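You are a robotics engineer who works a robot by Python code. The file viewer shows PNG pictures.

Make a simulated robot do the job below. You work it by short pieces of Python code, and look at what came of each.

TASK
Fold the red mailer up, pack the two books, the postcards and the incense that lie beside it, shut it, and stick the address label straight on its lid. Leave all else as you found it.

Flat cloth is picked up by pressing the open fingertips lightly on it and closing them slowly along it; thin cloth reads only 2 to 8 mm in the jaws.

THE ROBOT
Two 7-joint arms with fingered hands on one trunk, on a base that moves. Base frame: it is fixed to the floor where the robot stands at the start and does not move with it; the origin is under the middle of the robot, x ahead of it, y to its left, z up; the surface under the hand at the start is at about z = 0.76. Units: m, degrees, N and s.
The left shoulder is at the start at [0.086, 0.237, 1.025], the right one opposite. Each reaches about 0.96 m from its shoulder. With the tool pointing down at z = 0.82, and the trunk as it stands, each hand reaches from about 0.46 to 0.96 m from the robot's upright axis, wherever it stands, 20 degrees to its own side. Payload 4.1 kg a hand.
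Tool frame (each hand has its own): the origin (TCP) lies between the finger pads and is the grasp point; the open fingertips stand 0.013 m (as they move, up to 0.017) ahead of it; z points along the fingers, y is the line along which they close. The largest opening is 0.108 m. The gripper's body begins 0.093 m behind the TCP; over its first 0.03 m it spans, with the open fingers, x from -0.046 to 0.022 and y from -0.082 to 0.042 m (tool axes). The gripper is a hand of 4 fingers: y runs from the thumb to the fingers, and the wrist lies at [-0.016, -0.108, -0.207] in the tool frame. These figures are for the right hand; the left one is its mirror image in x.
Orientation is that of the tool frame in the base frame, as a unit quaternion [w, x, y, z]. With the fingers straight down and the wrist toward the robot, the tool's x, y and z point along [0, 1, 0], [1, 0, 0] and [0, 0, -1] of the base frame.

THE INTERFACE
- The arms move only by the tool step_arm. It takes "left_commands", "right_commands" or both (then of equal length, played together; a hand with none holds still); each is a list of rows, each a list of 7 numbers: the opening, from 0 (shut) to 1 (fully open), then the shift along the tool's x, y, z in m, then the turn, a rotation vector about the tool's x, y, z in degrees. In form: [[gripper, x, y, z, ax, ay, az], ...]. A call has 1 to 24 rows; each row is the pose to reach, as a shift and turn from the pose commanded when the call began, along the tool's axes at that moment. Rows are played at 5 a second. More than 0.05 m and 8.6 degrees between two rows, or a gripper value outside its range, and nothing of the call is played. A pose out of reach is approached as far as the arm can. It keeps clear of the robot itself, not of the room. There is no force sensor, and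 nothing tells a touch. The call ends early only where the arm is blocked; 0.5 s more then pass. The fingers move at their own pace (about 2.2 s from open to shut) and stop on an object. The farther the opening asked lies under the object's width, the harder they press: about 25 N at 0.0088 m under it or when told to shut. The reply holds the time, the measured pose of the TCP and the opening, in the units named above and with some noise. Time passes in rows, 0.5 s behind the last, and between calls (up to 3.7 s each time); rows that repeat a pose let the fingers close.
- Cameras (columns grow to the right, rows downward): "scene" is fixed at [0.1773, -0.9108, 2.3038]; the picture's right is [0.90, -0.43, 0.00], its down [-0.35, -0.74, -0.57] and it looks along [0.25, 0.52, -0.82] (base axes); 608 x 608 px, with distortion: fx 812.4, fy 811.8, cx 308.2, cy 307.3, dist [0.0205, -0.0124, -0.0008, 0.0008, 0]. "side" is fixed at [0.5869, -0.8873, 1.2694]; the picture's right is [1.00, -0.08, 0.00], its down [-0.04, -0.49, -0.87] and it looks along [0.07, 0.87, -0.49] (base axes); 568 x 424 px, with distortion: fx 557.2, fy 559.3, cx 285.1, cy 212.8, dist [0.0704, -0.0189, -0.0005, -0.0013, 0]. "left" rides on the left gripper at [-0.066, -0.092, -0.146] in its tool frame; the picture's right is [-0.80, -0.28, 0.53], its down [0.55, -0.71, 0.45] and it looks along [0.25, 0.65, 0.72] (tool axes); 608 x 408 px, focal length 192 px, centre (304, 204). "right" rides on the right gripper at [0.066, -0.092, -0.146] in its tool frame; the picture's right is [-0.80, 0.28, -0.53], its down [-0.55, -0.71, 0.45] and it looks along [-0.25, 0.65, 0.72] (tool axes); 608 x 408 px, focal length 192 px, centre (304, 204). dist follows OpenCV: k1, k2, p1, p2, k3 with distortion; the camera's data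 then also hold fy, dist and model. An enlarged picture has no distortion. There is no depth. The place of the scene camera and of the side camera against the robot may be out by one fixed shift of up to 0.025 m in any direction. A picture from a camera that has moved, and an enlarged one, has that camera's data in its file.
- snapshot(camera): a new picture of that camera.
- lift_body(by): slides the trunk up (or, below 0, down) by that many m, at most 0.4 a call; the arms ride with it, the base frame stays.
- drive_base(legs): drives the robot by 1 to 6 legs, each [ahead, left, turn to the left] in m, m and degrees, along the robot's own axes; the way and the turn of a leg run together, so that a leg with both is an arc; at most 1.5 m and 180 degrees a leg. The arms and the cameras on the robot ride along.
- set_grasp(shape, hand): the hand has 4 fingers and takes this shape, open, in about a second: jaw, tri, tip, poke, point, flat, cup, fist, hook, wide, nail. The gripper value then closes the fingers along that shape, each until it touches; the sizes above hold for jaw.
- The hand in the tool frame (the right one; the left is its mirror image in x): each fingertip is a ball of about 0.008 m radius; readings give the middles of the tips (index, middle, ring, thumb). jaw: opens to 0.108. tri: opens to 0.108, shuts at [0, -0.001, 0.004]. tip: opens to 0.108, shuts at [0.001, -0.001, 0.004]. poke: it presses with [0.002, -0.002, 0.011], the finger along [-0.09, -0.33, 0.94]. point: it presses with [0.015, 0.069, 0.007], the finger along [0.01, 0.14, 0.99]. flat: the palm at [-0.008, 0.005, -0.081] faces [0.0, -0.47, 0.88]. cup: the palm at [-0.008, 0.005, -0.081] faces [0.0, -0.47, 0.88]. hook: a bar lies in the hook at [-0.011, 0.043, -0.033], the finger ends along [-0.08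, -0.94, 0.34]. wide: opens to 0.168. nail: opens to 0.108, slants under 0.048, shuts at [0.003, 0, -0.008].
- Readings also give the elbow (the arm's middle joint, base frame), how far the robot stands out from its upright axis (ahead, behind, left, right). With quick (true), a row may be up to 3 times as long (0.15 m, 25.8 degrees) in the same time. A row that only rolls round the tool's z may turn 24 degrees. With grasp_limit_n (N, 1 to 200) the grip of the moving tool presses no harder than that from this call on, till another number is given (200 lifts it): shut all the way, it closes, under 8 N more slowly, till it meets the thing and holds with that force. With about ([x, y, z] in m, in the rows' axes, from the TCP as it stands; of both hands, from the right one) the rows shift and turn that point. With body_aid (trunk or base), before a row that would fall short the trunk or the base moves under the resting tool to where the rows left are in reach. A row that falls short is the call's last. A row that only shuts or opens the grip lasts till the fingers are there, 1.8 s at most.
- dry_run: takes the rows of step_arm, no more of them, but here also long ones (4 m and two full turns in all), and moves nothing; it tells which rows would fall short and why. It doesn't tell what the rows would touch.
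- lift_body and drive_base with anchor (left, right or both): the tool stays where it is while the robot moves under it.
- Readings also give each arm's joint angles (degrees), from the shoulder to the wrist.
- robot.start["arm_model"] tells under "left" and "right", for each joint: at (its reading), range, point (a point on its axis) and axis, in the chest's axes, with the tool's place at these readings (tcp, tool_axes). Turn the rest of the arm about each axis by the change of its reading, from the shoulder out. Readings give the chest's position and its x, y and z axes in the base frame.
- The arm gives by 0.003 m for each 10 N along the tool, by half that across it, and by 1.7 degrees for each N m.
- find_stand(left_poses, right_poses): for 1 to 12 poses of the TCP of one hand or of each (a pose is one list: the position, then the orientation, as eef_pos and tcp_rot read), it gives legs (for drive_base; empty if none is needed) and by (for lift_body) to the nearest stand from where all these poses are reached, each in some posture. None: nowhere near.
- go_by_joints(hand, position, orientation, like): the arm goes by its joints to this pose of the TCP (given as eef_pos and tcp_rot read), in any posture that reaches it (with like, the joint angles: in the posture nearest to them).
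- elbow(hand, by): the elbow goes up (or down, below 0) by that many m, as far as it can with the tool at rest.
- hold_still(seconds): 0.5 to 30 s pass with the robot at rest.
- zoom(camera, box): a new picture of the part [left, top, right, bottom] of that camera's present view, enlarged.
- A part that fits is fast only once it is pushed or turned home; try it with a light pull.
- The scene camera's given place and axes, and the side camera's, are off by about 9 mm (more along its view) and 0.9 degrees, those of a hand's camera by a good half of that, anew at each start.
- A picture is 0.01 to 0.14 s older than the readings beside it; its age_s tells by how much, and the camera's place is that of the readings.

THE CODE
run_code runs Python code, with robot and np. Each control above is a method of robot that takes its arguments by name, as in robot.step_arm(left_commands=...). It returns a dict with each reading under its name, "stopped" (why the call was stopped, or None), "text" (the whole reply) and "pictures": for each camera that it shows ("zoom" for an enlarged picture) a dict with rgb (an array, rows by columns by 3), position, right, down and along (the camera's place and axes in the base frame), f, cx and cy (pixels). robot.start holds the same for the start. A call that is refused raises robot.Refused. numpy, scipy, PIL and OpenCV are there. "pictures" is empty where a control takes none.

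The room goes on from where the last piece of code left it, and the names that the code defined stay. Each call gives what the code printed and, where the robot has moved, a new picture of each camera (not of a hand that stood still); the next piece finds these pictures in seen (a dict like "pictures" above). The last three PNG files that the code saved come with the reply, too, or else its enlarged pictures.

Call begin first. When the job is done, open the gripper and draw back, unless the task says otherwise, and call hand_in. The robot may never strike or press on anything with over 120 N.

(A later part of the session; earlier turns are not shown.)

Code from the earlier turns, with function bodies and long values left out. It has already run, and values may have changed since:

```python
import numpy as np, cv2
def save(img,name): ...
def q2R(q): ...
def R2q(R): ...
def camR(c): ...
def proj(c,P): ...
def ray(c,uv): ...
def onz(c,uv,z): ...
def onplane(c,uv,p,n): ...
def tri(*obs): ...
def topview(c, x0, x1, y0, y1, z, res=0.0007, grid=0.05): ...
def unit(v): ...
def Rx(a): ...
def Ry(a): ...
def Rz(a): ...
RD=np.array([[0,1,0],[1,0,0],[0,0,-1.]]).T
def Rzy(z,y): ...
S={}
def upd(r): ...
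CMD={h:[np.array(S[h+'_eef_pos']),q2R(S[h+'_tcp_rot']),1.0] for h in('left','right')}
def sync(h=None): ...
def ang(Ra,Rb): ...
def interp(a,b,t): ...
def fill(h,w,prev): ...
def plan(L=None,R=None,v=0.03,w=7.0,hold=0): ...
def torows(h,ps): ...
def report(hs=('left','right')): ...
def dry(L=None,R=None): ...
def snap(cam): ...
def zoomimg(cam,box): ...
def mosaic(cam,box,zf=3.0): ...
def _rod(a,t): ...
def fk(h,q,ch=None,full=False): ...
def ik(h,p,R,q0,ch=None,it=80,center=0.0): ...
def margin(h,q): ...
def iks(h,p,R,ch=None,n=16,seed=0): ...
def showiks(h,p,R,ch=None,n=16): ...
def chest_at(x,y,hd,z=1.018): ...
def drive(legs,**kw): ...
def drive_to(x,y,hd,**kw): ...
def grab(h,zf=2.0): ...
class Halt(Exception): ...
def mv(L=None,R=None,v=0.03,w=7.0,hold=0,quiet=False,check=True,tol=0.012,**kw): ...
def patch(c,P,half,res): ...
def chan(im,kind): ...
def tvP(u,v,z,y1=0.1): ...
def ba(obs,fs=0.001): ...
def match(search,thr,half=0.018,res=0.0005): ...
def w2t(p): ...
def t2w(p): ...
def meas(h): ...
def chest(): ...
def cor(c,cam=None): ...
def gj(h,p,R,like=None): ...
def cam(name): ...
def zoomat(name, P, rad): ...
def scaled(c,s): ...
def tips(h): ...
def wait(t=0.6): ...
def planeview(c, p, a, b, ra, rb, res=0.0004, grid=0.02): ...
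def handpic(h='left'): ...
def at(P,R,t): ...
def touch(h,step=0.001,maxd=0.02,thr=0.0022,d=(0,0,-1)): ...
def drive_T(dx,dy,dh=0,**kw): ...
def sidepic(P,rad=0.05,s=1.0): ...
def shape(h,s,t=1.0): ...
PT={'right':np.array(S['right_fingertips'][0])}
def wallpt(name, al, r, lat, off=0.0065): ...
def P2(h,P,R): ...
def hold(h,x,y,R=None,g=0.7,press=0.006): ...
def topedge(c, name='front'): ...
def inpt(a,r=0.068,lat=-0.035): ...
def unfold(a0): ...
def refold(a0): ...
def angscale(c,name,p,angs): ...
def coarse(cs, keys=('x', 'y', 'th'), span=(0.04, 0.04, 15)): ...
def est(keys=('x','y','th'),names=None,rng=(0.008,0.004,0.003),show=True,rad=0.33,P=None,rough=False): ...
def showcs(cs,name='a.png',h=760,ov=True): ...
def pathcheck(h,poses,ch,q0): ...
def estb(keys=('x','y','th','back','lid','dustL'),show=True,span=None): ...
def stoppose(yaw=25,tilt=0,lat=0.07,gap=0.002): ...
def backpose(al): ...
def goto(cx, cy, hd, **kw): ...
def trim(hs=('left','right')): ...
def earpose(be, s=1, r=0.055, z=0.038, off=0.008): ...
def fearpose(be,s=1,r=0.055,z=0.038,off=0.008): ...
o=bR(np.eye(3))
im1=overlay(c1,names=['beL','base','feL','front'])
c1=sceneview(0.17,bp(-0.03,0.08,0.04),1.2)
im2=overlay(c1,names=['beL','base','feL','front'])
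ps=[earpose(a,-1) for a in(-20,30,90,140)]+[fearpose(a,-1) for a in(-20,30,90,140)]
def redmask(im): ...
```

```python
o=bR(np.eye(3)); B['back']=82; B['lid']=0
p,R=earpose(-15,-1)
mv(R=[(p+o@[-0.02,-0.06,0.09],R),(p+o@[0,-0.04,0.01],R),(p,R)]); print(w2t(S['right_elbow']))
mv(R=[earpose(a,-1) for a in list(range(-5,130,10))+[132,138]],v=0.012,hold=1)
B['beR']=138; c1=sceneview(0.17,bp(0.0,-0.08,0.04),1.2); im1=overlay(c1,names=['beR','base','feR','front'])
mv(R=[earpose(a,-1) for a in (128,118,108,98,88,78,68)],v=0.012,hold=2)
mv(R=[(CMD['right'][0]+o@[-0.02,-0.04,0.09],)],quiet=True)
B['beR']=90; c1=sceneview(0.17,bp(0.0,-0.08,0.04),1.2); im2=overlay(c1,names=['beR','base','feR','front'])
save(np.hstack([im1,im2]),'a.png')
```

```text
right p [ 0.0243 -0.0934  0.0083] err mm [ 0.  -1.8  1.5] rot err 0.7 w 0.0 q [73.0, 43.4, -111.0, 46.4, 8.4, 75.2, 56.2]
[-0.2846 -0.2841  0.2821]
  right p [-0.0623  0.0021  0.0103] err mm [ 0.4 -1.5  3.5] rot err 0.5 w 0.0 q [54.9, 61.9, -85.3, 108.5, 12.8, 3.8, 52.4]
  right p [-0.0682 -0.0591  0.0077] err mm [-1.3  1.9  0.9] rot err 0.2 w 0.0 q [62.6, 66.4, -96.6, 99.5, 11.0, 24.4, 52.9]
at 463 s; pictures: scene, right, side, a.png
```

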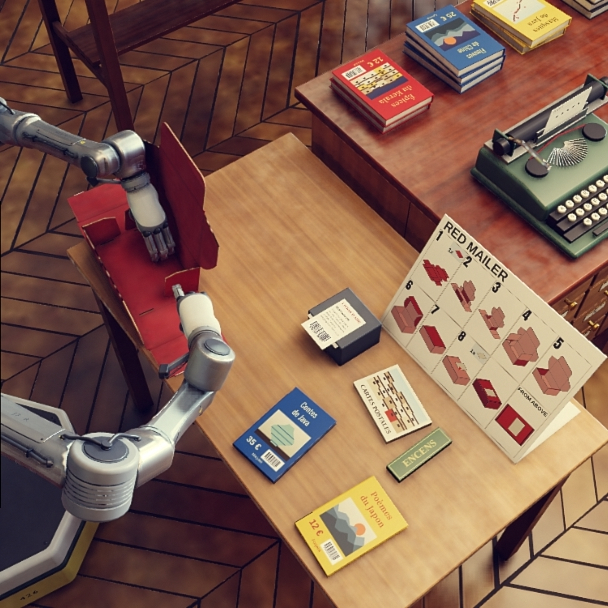

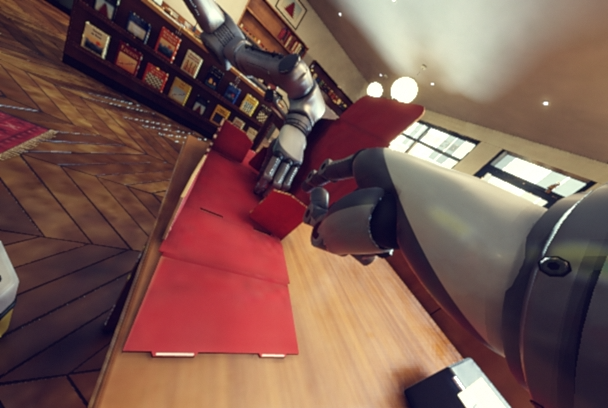

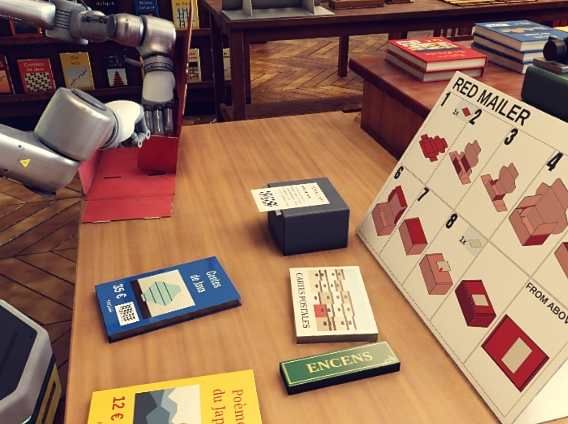

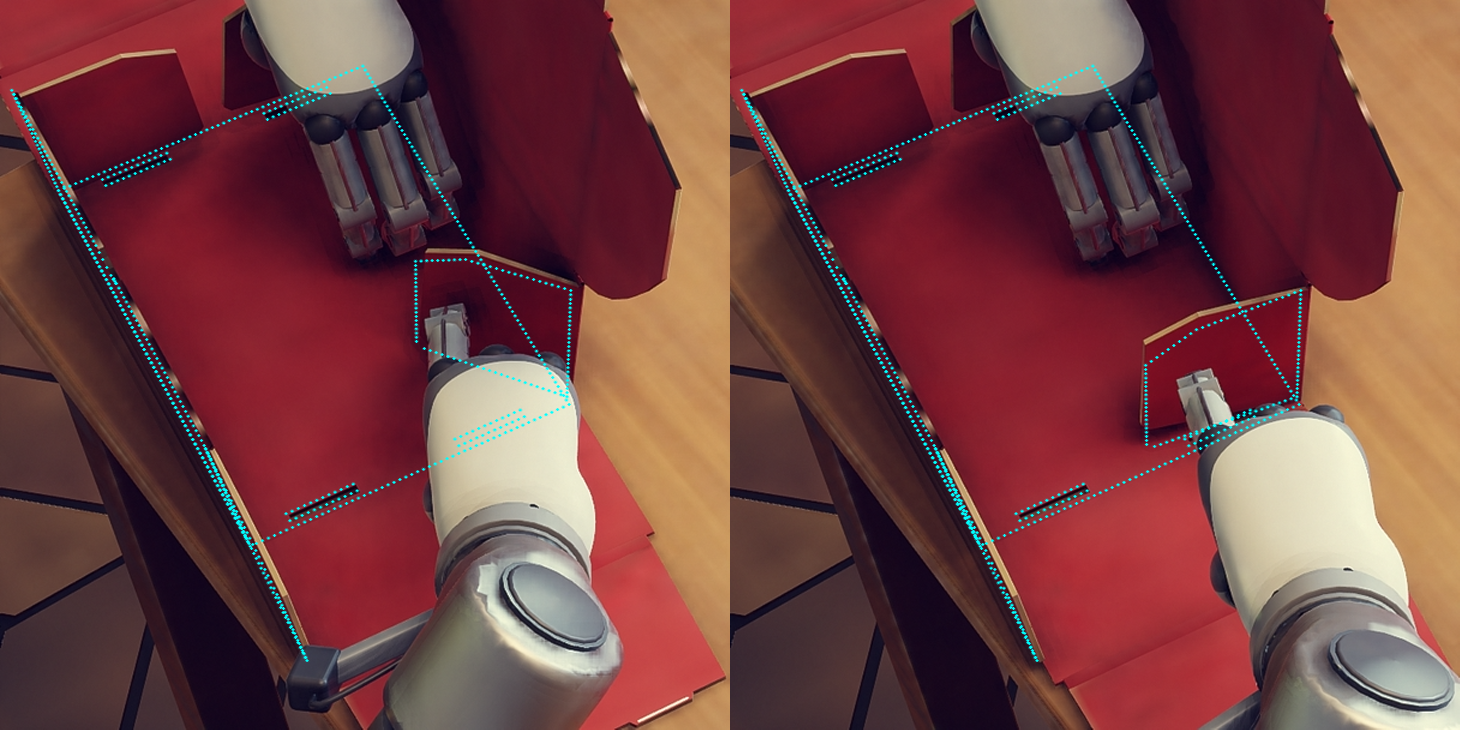

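```python
B['beR']=94; B['back']=79
p,R=fearpose(-22,-1)
mv(R=[(p+o@[0.0,-0.01,0.09],R)],quiet=True)
mv(L=[(bp(0.04,0.04,0.009),),(bp(-0.045,0.04,0.009),),(bp(-0.058,0.04,0.009),bR(Ry(-5)@Rz(-90)@RD)),(bp(-0.058,0.04,0.005),)],v=0.01,hold=1)
mv(R=[(p,R)]); print(w2t(S['right_elbow']))
mv(R=[fearpose(a,-1) for a in list(range(-12,130,10))+[133,136]],v=0.012,hold=1)
mv(R=[fearpose(a,-1) for a in (128,118,108,98,88,78,68)],v=0.012,hold=2)
mv(R=[(CMD['right'][0]+o@[-0.02,-0.08,0.09],)],quiet=True)
B['feR']=90; c1=sceneview(0.2,bp(0.0,0,0.04),1.8); save(overlay(c1,names=['beR','base','feR','front','feL','beL','back']),'a.png')
```

```text
left p [-0.1294  0.1976  0.0105] err mm [0.1 0.9 5.5] rot err 0.9 w 0.0535 q [44.4, 54.7, -53.3, 129.3, 73.0, -59.6, -16.1]
  right p [-0.2393 -0.0527  0.0079] err mm [-0.   1.8  1.1] rot err 0.4 w 0.0 q [10.1, 74.8, -54.5, 136.4, 0.1, -11.6, 48.2]
[-0.6057 -0.4395  0.2116]
  right p [-0.1299  0.0116  0.0066] err mm [-0.1  1.5 -0.2] rot err 0.6 w 0.1037 q [61.6, 65.2, -96.4, 110.9, 7.7, 17.0, 52.1]
  right p [-0.1437 -0.0505  0.0063] err mm [ 0.1  0.3 -0.5] rot err 0.4 w 0.1037 q [52.0, 73.7, -88.9, 115.7, 10.0, 13.7, 48.8]
at 477 s; pictures: scene, right, left, side, a.png
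```

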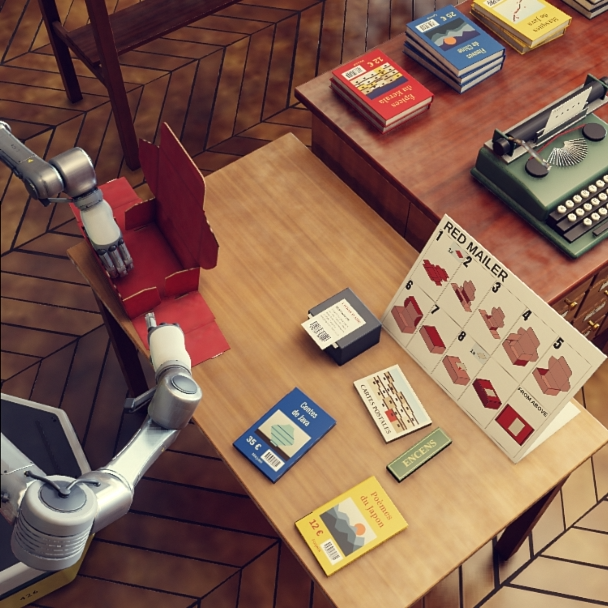

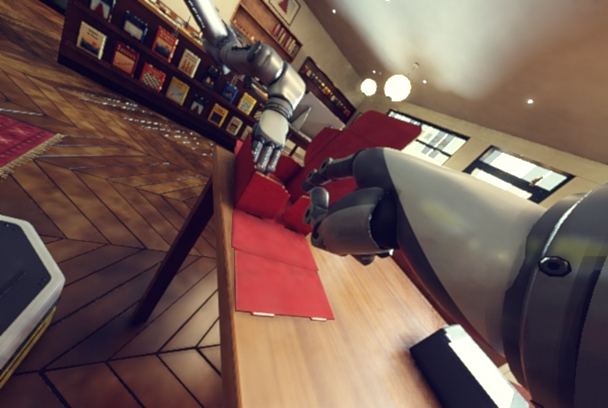

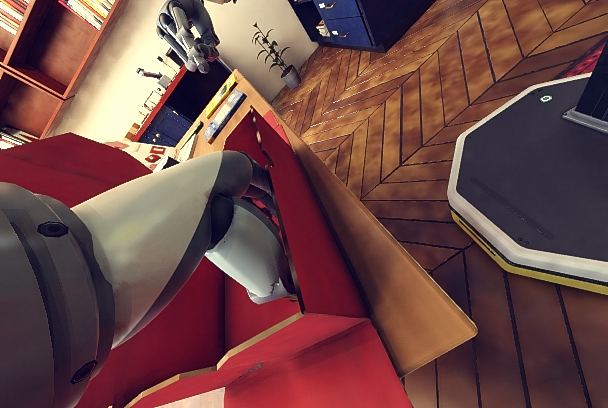

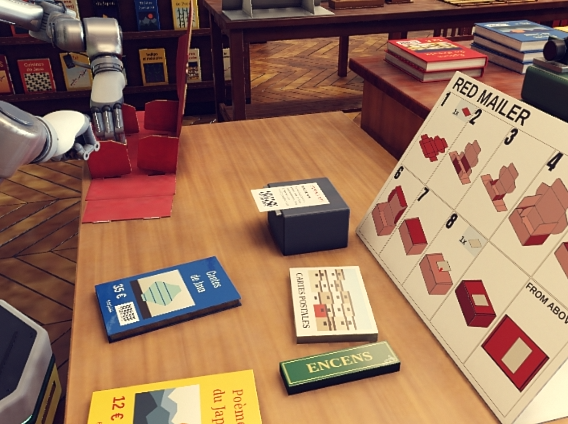

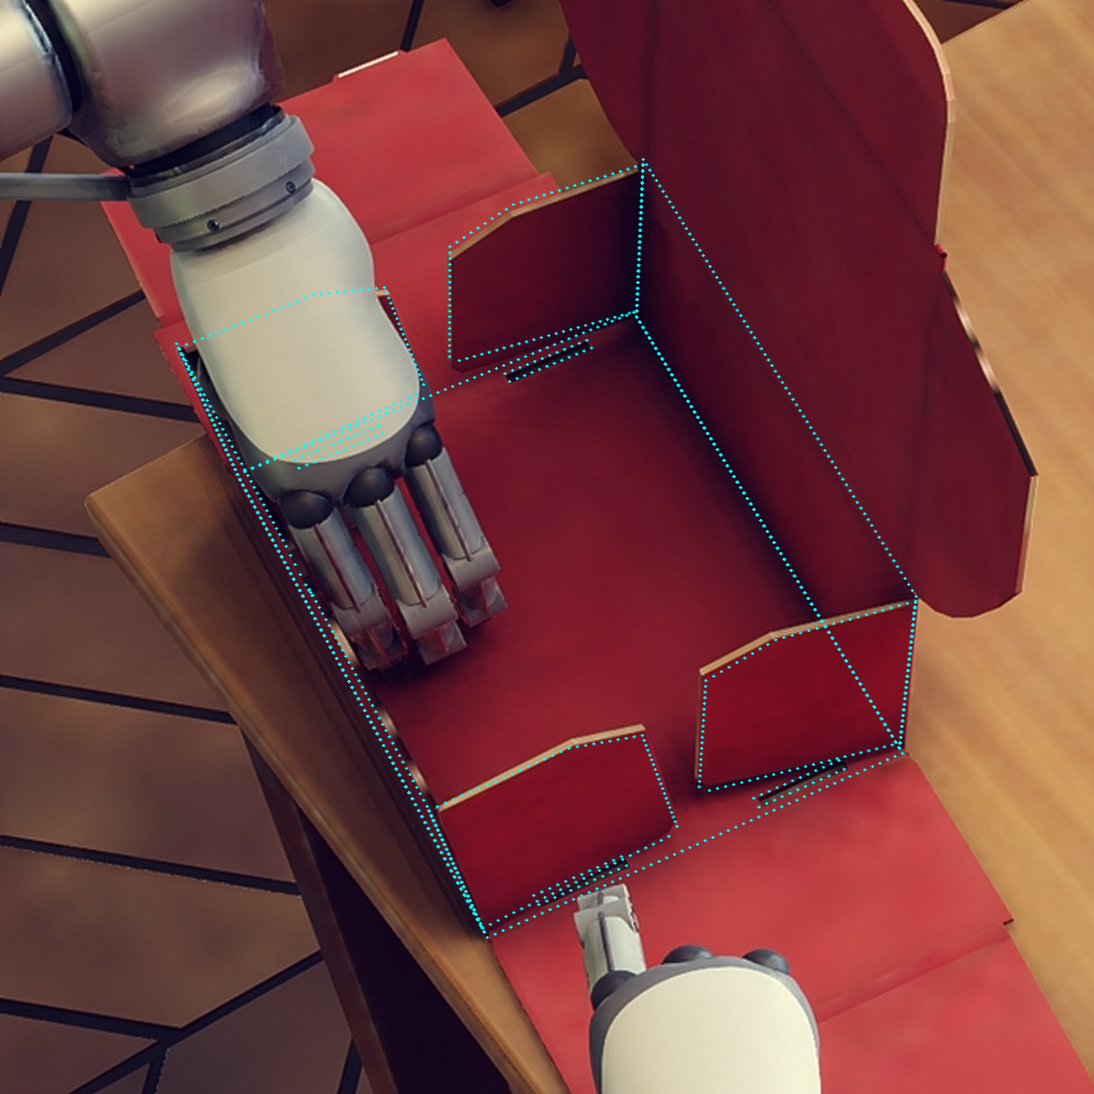

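```python
def backposeR(al,r=0.068,lat=-0.085):
    R=bR(Ry(20)@Rz(100)@Ry(-25)@RD); return (at(wallpt('back',al,r,lat,off=0.0085),R,PT['point_right']),R)
p,R=backposeR(66)
mv(R=[(p+o@[-0.01,-0.13,0.06],R),(p+o@[0,-0.11,0.01],R),(p,R)])
mv(R=[backposeR(a) for a in(72,76,80,83,86,88,90)],v=0.005,hold=1)
mv(R=[backposeR(a) for a in(85,78)],v=0.005,hold=2)
B['back']=89; cs=estb(keys=('back','lid'))
```

```text
DRY (rows from 0 of 13): right hand would fall short: row 7, 8, 9, 10, 11, 12, 13 (row 7: the arm is stretched; short by 0.006 m and 1.0 degrees; the last pose is in reach with the trunk moved by -0.05 m; with body_aid the robot looks for a place from which the rows are in reach)
right fingertips at the last pose, as now bent (base frame): [[0.457, 0.196, 0.827], [0.511, 0.113, 0.834], [0.528, 0.111, 0.832], [0.474, 0.157, 0.834]]
Traceback (most recent call last):
  File "code70", line 5, in <module>
    mv(R=[(p+o@[-0.01,-0.13,0.06],R),(p+o@[0,-0.11,0.01],R),(p,R)])
    ~~^^^^^^^^^^^^^^^^^^^^^^^^^^^^^^^^^^^^^^^^^^^^^^^^^^^^^^^^^^^^^
Halt: dry run
at 477 s; pictures: scene, side
```

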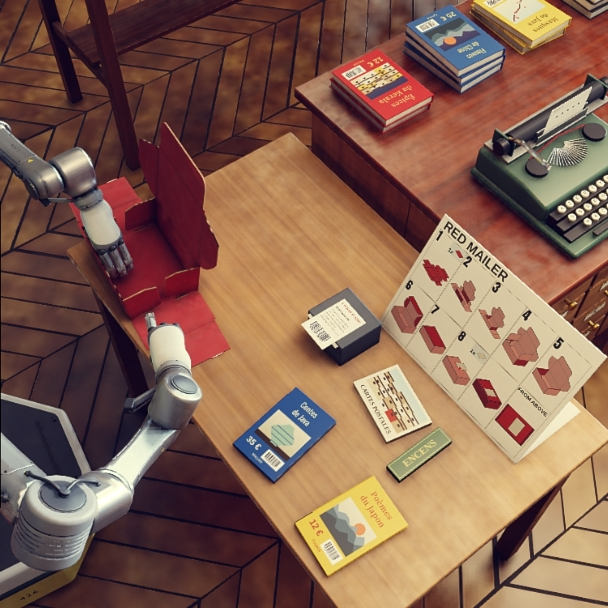

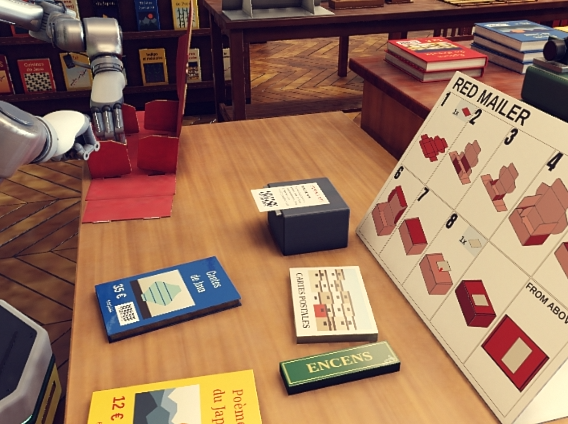

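```python
def backposeR(al,r=0.05,lat=-0.095):
    R=bR(Ry(8)@Rz(94)@Ry(-32)@RD); return (at(wallpt('back',al,r,lat,off=0.0085),R,PT['point_right']),R)
p,R=backposeR(66)
mv(R=[(p+o@[-0.02,-0.11,0.04],R),(p+o@[0,-0.08,0.0],R),(p,R)])
mv(R=[backposeR(a) for a in(72,76,80,83,86,88,90)],v=0.005,hold=1)
mv(R=[backposeR(a) for a in(85,75)],v=0.005,hold=2)
B['back']=89; cs=estb(keys=('back','lid'))
```

```text
right p [ 0.026  -0.0148  0.0063] err mm [0.6 1.4 0.6] rot err 0.3 w 0.1037 q [71.1, 39.7, -104.5, 50.5, 8.1, 68.1, 66.6]
  right p [ 0.006  -0.0126  0.0138] err mm [-0.1  1.1  0.3] rot err 0.3 w 0.1037 q [72.0, 44.2, -104.8, 60.1, 8.1, 63.1, 65.8]
  right p [ 0.0174 -0.0141  0.0105] err mm [-1.2  1.2  0.9] rot err 0.3 w 0.1037 q [71.8, 41.7, -105.3, 55.0, 8.8, 65.9, 65.9]
{'back': 88.2, 'lid': 1.3} 787 med 0.89 mm
at 484 s; pictures: scene, right, side, a.png
```

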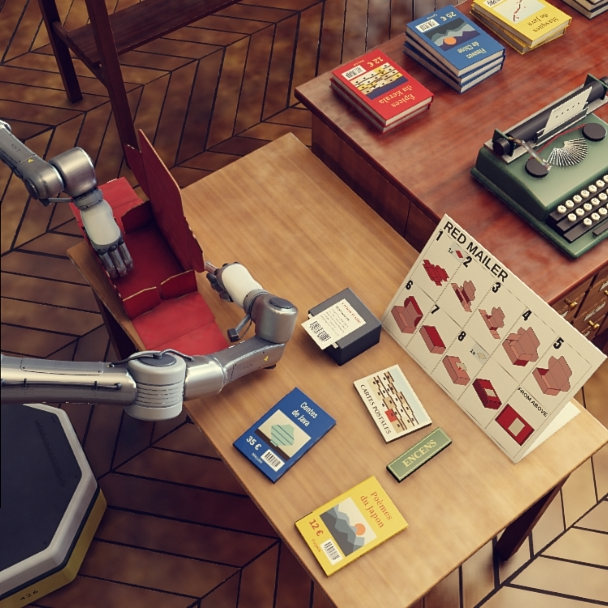

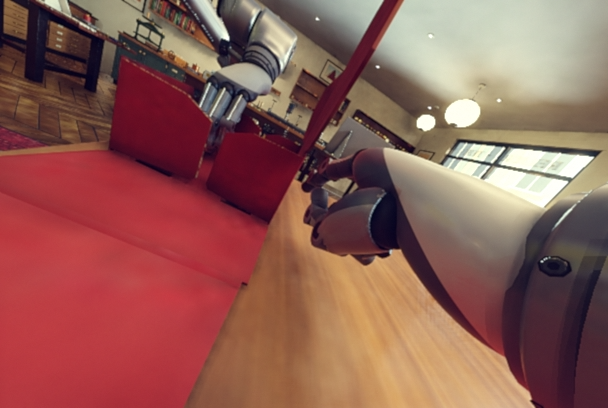

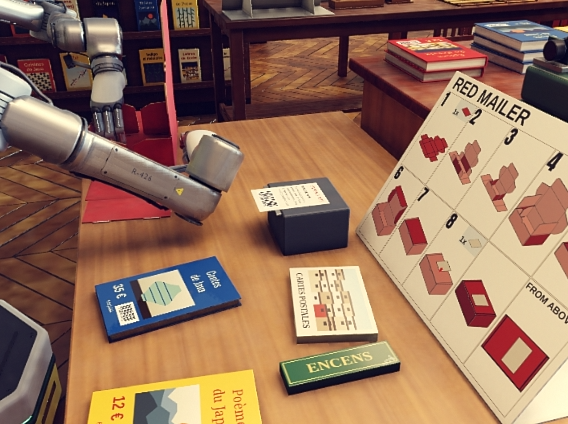

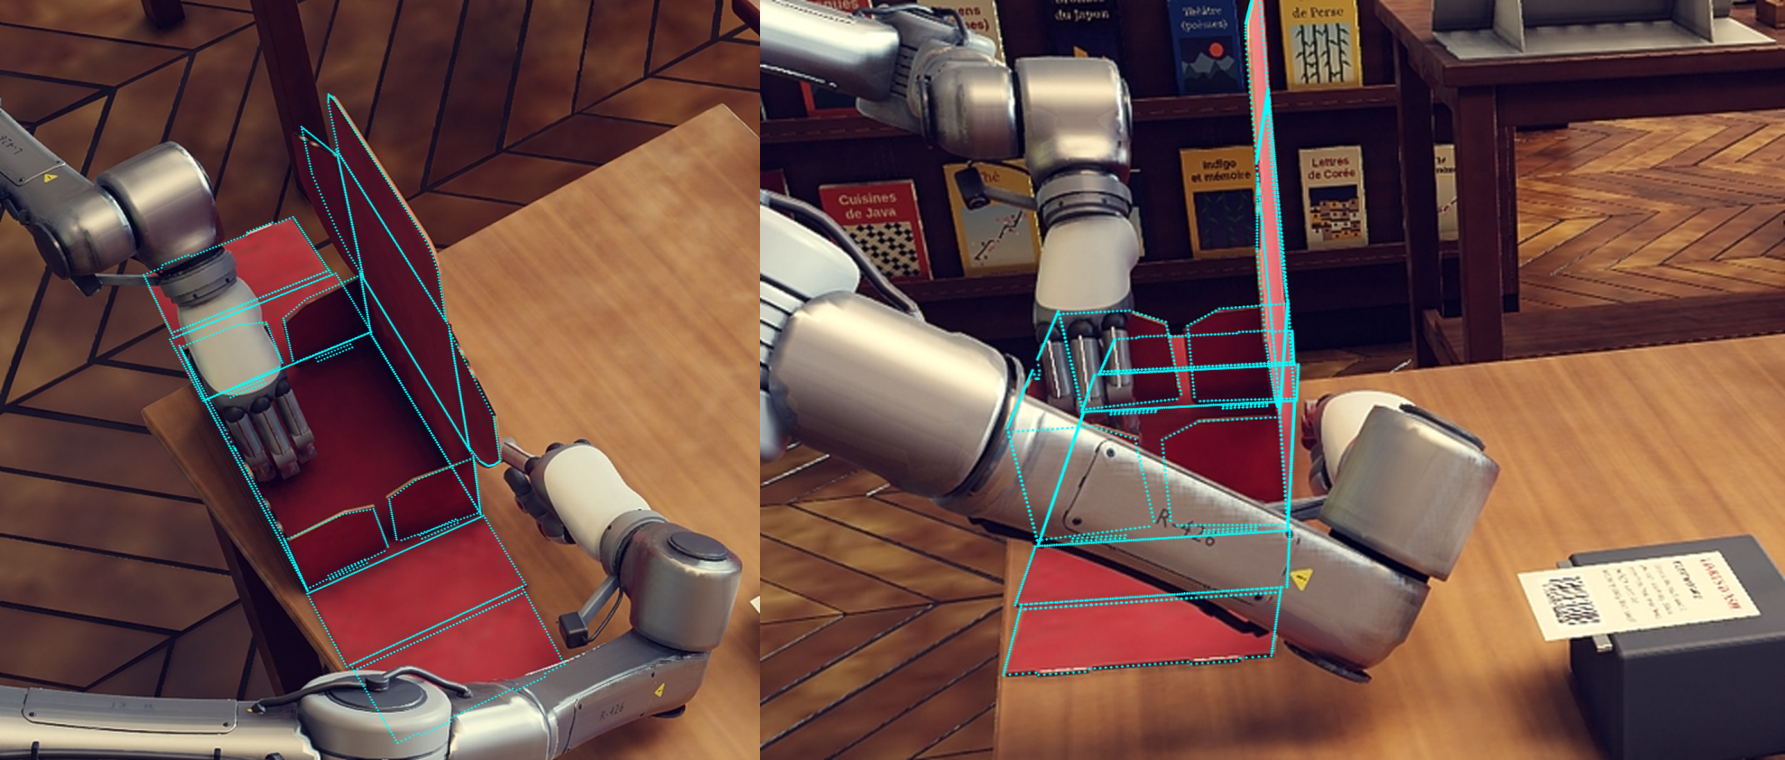

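```python
mv(R=[backposeR(a) for a in(82,88,90)],v=0.005,quiet=True)
mv(L=[(bp(-0.058,0.04,0.010),),(bp(-0.04,0.04,0.010),bR(Rz(-90)@RD)),(bp(0.018,0.04,0.010),),(bp(0.018,0.04,0.010),bR(Ry(14)@Rz(-90)@RD))],v=0.01,w=3,hold=1)
B['lid']=-12; cs=estb(keys=('x','y','th','back','lid'),show=False)
mv(L=[(bp(0.0,0.04,0.012),bR(Rz(-90)@RD))],v=0.01,w=3,hold=1,quiet=True)
mv(R=[backposeR(a) for a in(85,72)],v=0.005,hold=1,quiet=True)
p,R=backposeR(72)
mv(R=[(p+o@[0,-0.08,0.0],R),(p+o@[-0.03,-0.12,0.06],R),(p+o@[-0.15,-0.15,0.16],bR(Rz(75)@RD))],L=[(bp(-0.01,0.04,0.03),),(bp(-0.01,0.04,0.14),),(bp(-0.04,0.3,0.16),)])
B['lid']=-6; cs=estb(keys=('x','y','th','back','lid','dustL','dustR'))
```

```text
left p [-0.0539  0.1872  0.0129] err mm [0.3 0.3 2.9] rot err 0.3 w 0.0538 q [55.5, 45.8, -51.5, 99.9, 101.0, -71.8, -30.0]
{'x': -0.0824, 'y': 0.1513, 'th': -9.8, 'back': 78.7, 'lid': -5.0} 774 med 0.79 mm
  left p [-0.0722  0.4545  0.1593] err mm [-1.5  0.7 -0.7] rot err 0.3 w 0.0546 q [42.2, 83.6, -28.7, 111.8, 122.6, -77.8, -54.6]
  right p [-0.1616 -0.1434  0.1679] err mm [-2.3  3.8 -0.5] rot err 0.5 w 0.0 q [109.3, 85.8, -125.7, 111.9, -35.5, 35.4, 113.5]
{'x': -0.0838, 'y': 0.1515, 'th': -10.0, 'back': 81.7, 'lid': 0.6, 'dustL': 9.7, 'dustR': 1.3} 931 med 0.76 mm
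at 497 s; pictures: scene, right, left, side, a.png
```

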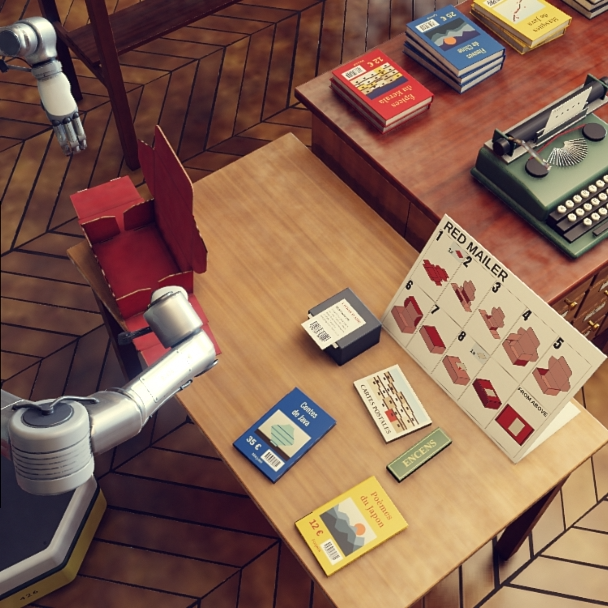

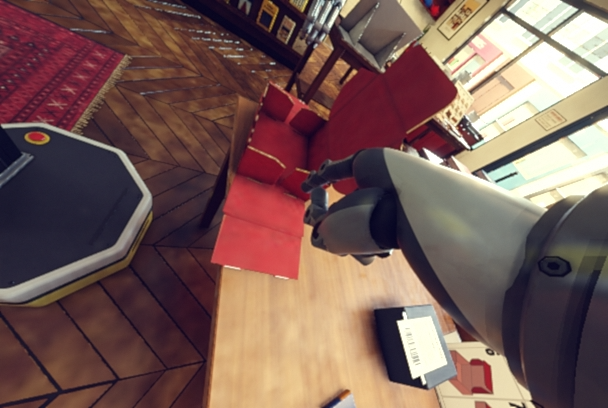

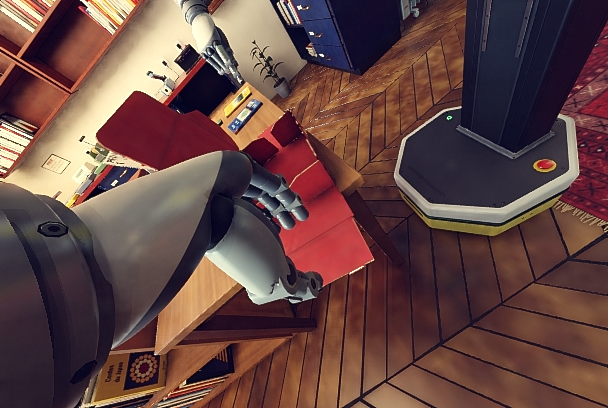

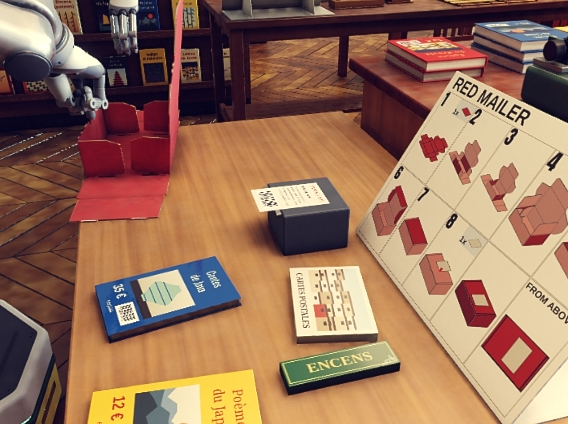

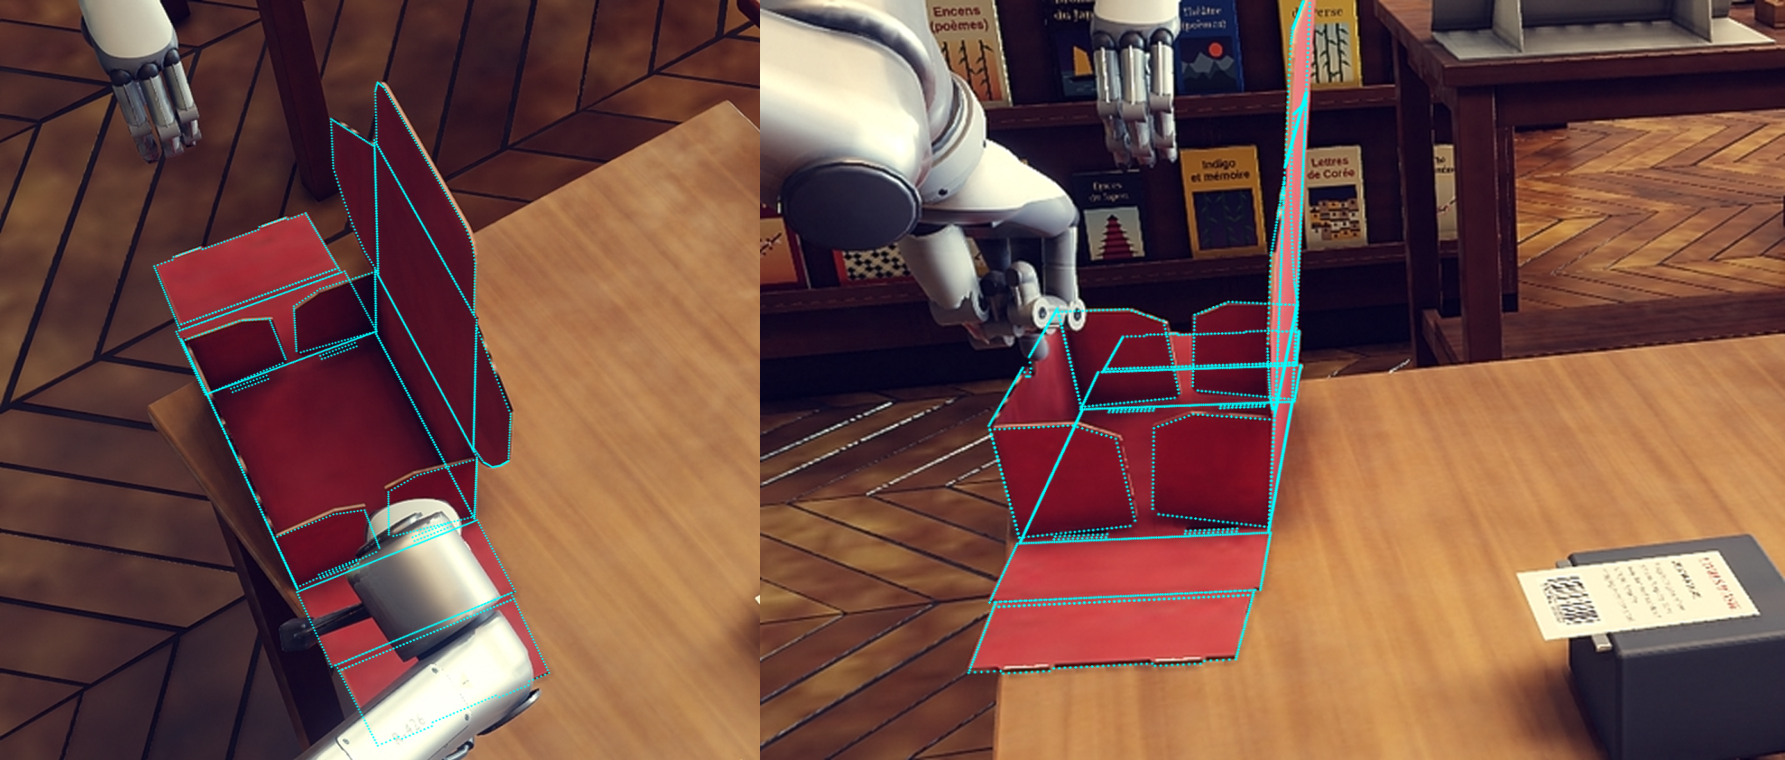

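```python
shape('right','jaw',0); shape('left','point',0)
mv(R=[([-0.2,-0.35,0.25],bR(Rz(60)@RD),0.5)])
r=gj('right',[-0.2,-0.35,0.27],bR(Rz(60)@RD),like=[65,95,-40,110,120,-60,-30])
```

```text
right jaw None 0.0979 [[0.0094, 0.0609, 0.0032], [-0.0098, 0.0508, 0.0032], [-0.0271, 0.0539, 0.0019], [-0.0072, -0.0557, 0.0027]]
left point None 0.0 [[-0.0163, 0.0734, -0.0036], [0.0115, -0.008, -0.0548], [0.0274, -0.0115, -0.0618], [-0.0122, 0.0375, -0.031]]
  right p [-0.2006 -0.3497  0.2492] err mm [-0.6  0.3 -0.8] rot err 0.1 w 0.0524 q [110.8, 106.7, -119.3, 95.2, -38.9, 60.8, 112.7]
  right p [-0.1997 -0.3502  0.27  ] err mm [ 0.3 -0.2 -0. ] rot err 0.1 w 0.0522 q [57.3, 107.6, -44.5, 110.0, 133.0, -65.0, -39.6]
at 506 s; pictures: scene, right, left, side
```

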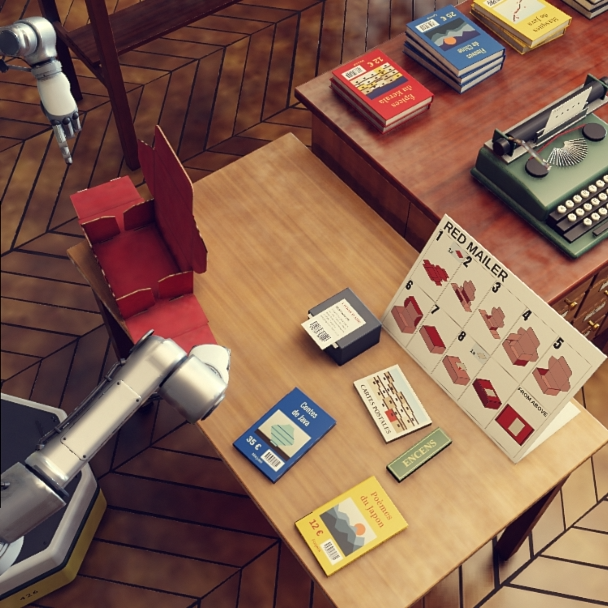

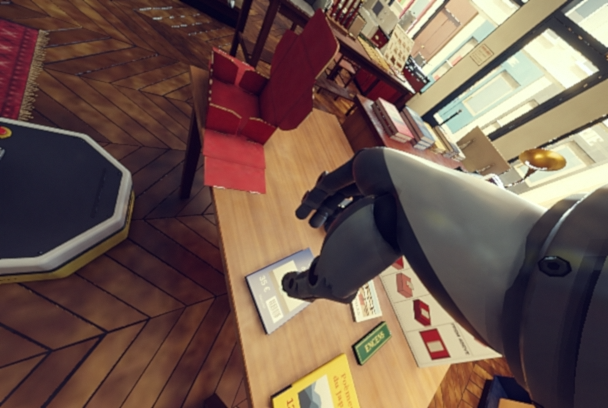

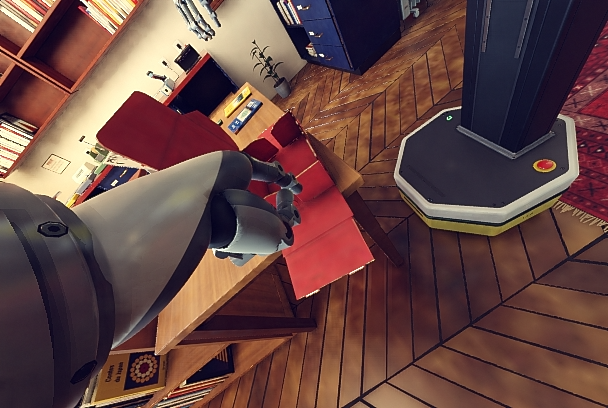

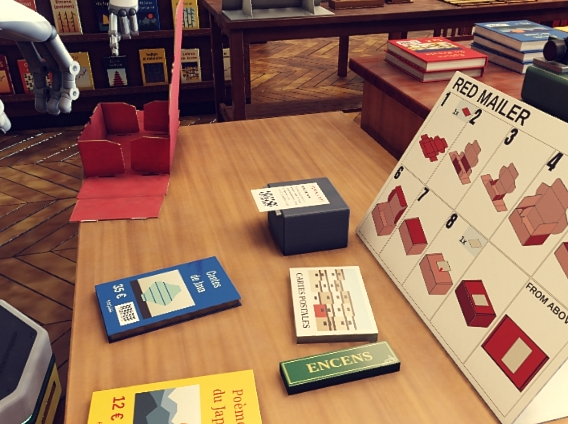

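```python
o=bR(np.eye(3))
mv(R=[(bp(-0.06,-0.25,0.16),bR(Rz(90)@RD),0.45),(bp(-0.015,-0.045,0.13),),(bp(-0.015,-0.045,0.04),)],quiet=True)
hold('right',-0.015,-0.045,g=0.45)
def sidepose(th,ro,s=1,r=0.052,off=0.007,lat=-0.005,tilt=None,yaw=None):
    n='L' if s>0 else 'R'; h='left' if s>0 else 'right'
    b=dict(B); b['side'+n]=th; b['spine'+n]=ro/2; b['in'+n]=ro/2
    P=pp('in'+n,[lat,s*(0.2105+r),-off],b); ab=th+ro
    tilt=np.interp(ab,[0,60,135,180,215],[50,50,25,5,-22]) if tilt is None else tilt
    yaw=np.interp(ab,[0,100],[75,90]) if yaw is None else yaw
    R=bR(Rz(-s*yaw)@Ry(-tilt)@RD); return (at(P,R,PT['point_'+h]),R)
p,R=sidepose(-12,-4)
mv(L=[(p+o@[-0.02,0.07,0.12],R),(p+o@[-0.015,0.055,0.0],R),(p,R)]); print(w2t(S['left_elbow']))
mv(L=[sidepose(t,0.5*t) for t in range(-6,62,4)],v=0.012,hold=1)
B.update(sideL=58,spineL=14.5,inL=14.5)
c1=sceneview(0.2,bp(0.0,0.1,0.06),1.4); c2=scaled(cam('left'),2.0); showcs([c1,c2])
```

```text
right p [-0.108   0.1108  0.011 ] err mm [-1.6  1.   6. ] rot err 0.3 w 0.0483 q [60.7, 41.8, -67.4, 115.9, 74.1, -54.9, -6.2]
  left p [-0.0345  0.4525 -0.0885] err mm [-1.6  2.8  1.7] rot err 0.2 w 0.1038 q [19.9, 47.1, -10.1, 59.8, 137.2, -86.5, -99.4]
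[-0.3657  0.644   0.1008]
  left p [-0.0361  0.3769  0.0869] err mm [-0.1  2.3  1.1] rot err 0.3 w 0.1038 q [28.0, 59.3, -15.1, 89.0, 138.4, -77.8, -75.3]
at 521 s; pictures: scene, right, left, side, a.png
```

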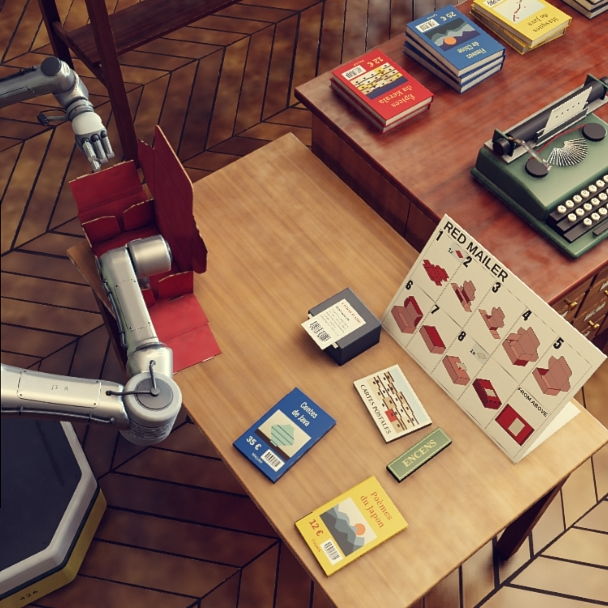

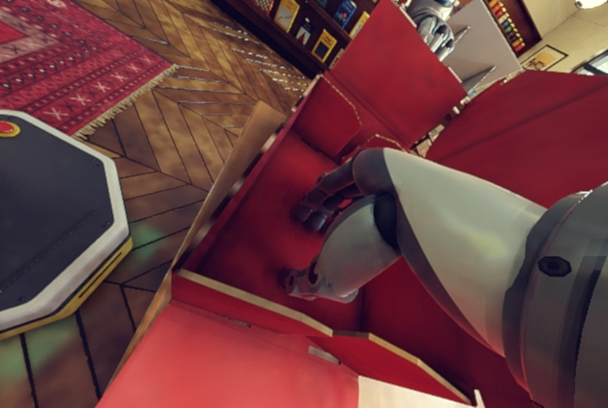

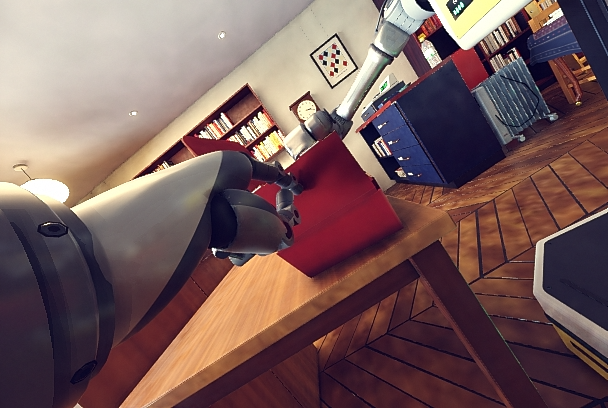

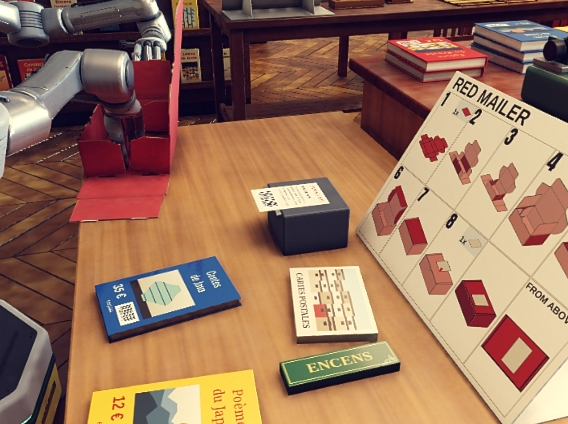

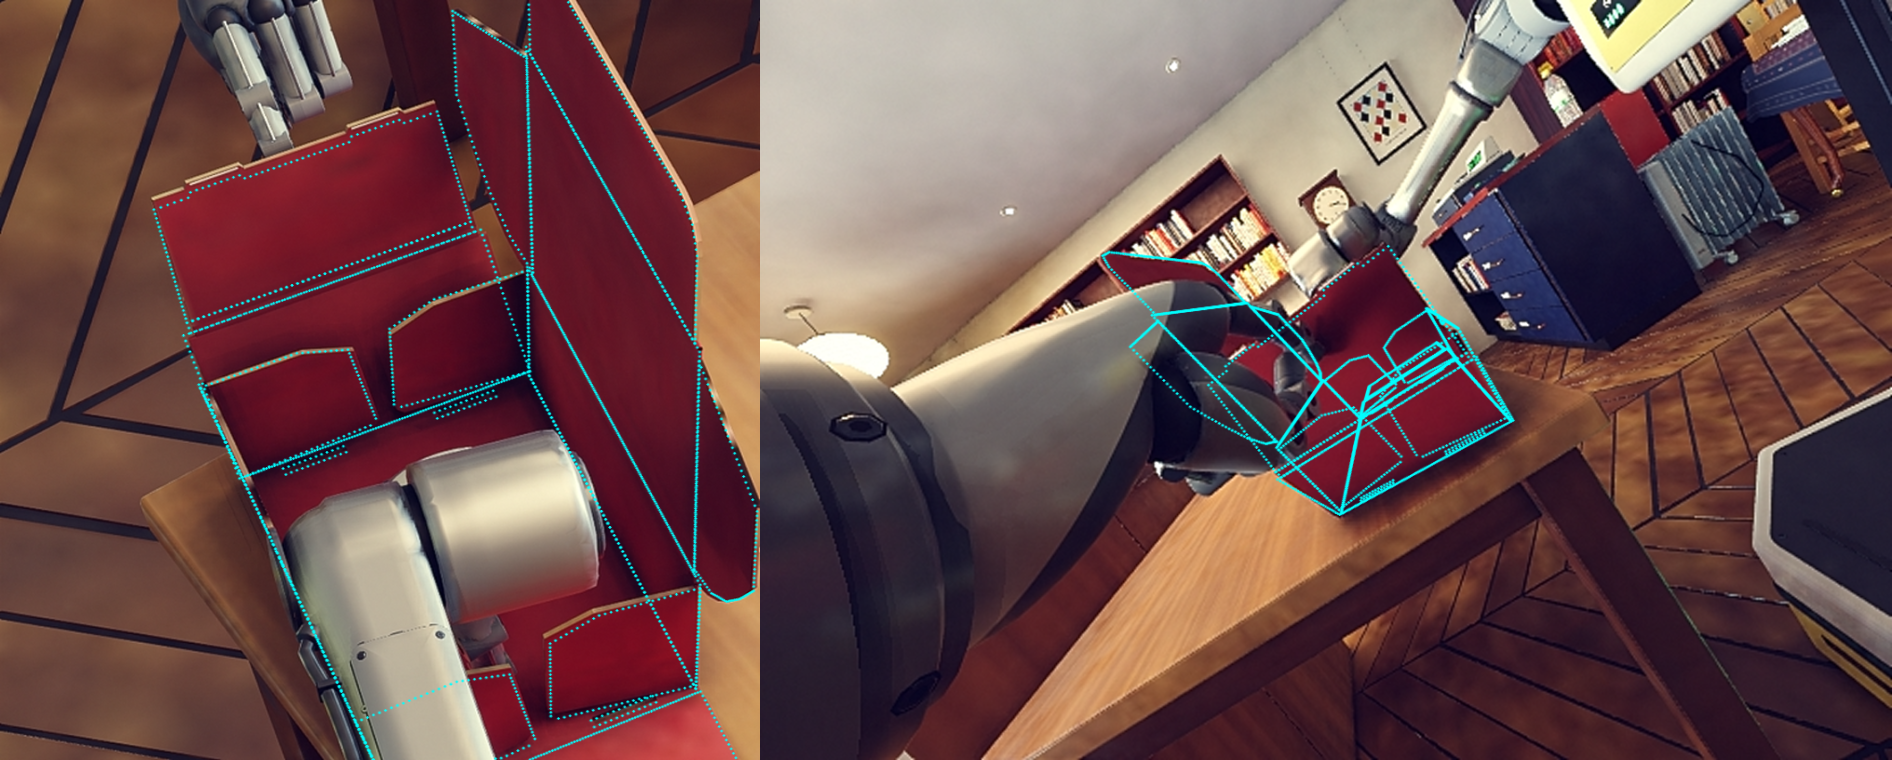

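```python
mv(L=[sidepose(t,0.5*t) for t in range(62,91,4)]+[sidepose(90,r) for r in range(50,96,6)],v=0.01,hold=1)
B.update(sideL=90,spineL=46,inL=46)
c1=sceneview(0.16,bp(0.0,0.08,0.06),1.4); c2=zoomat('left',bp(-0.03,0.1,0.07),0.15); showcs([c1,c2],ov=False); print(S['left_fingertips'][0])
save(overlay(c1),'b.png')
```

```text
left p [-0.051   0.281   0.0926] err mm [0.2 2.4 2. ] rot err 0.1 w 0.0001 q [49.3, 61.4, -39.8, 113.7, 103.8, -69.9, -38.3]
[-0.0148, 0.069, -0.0009]
at 526 s; pictures: scene, left, side, a.png, b.png
```

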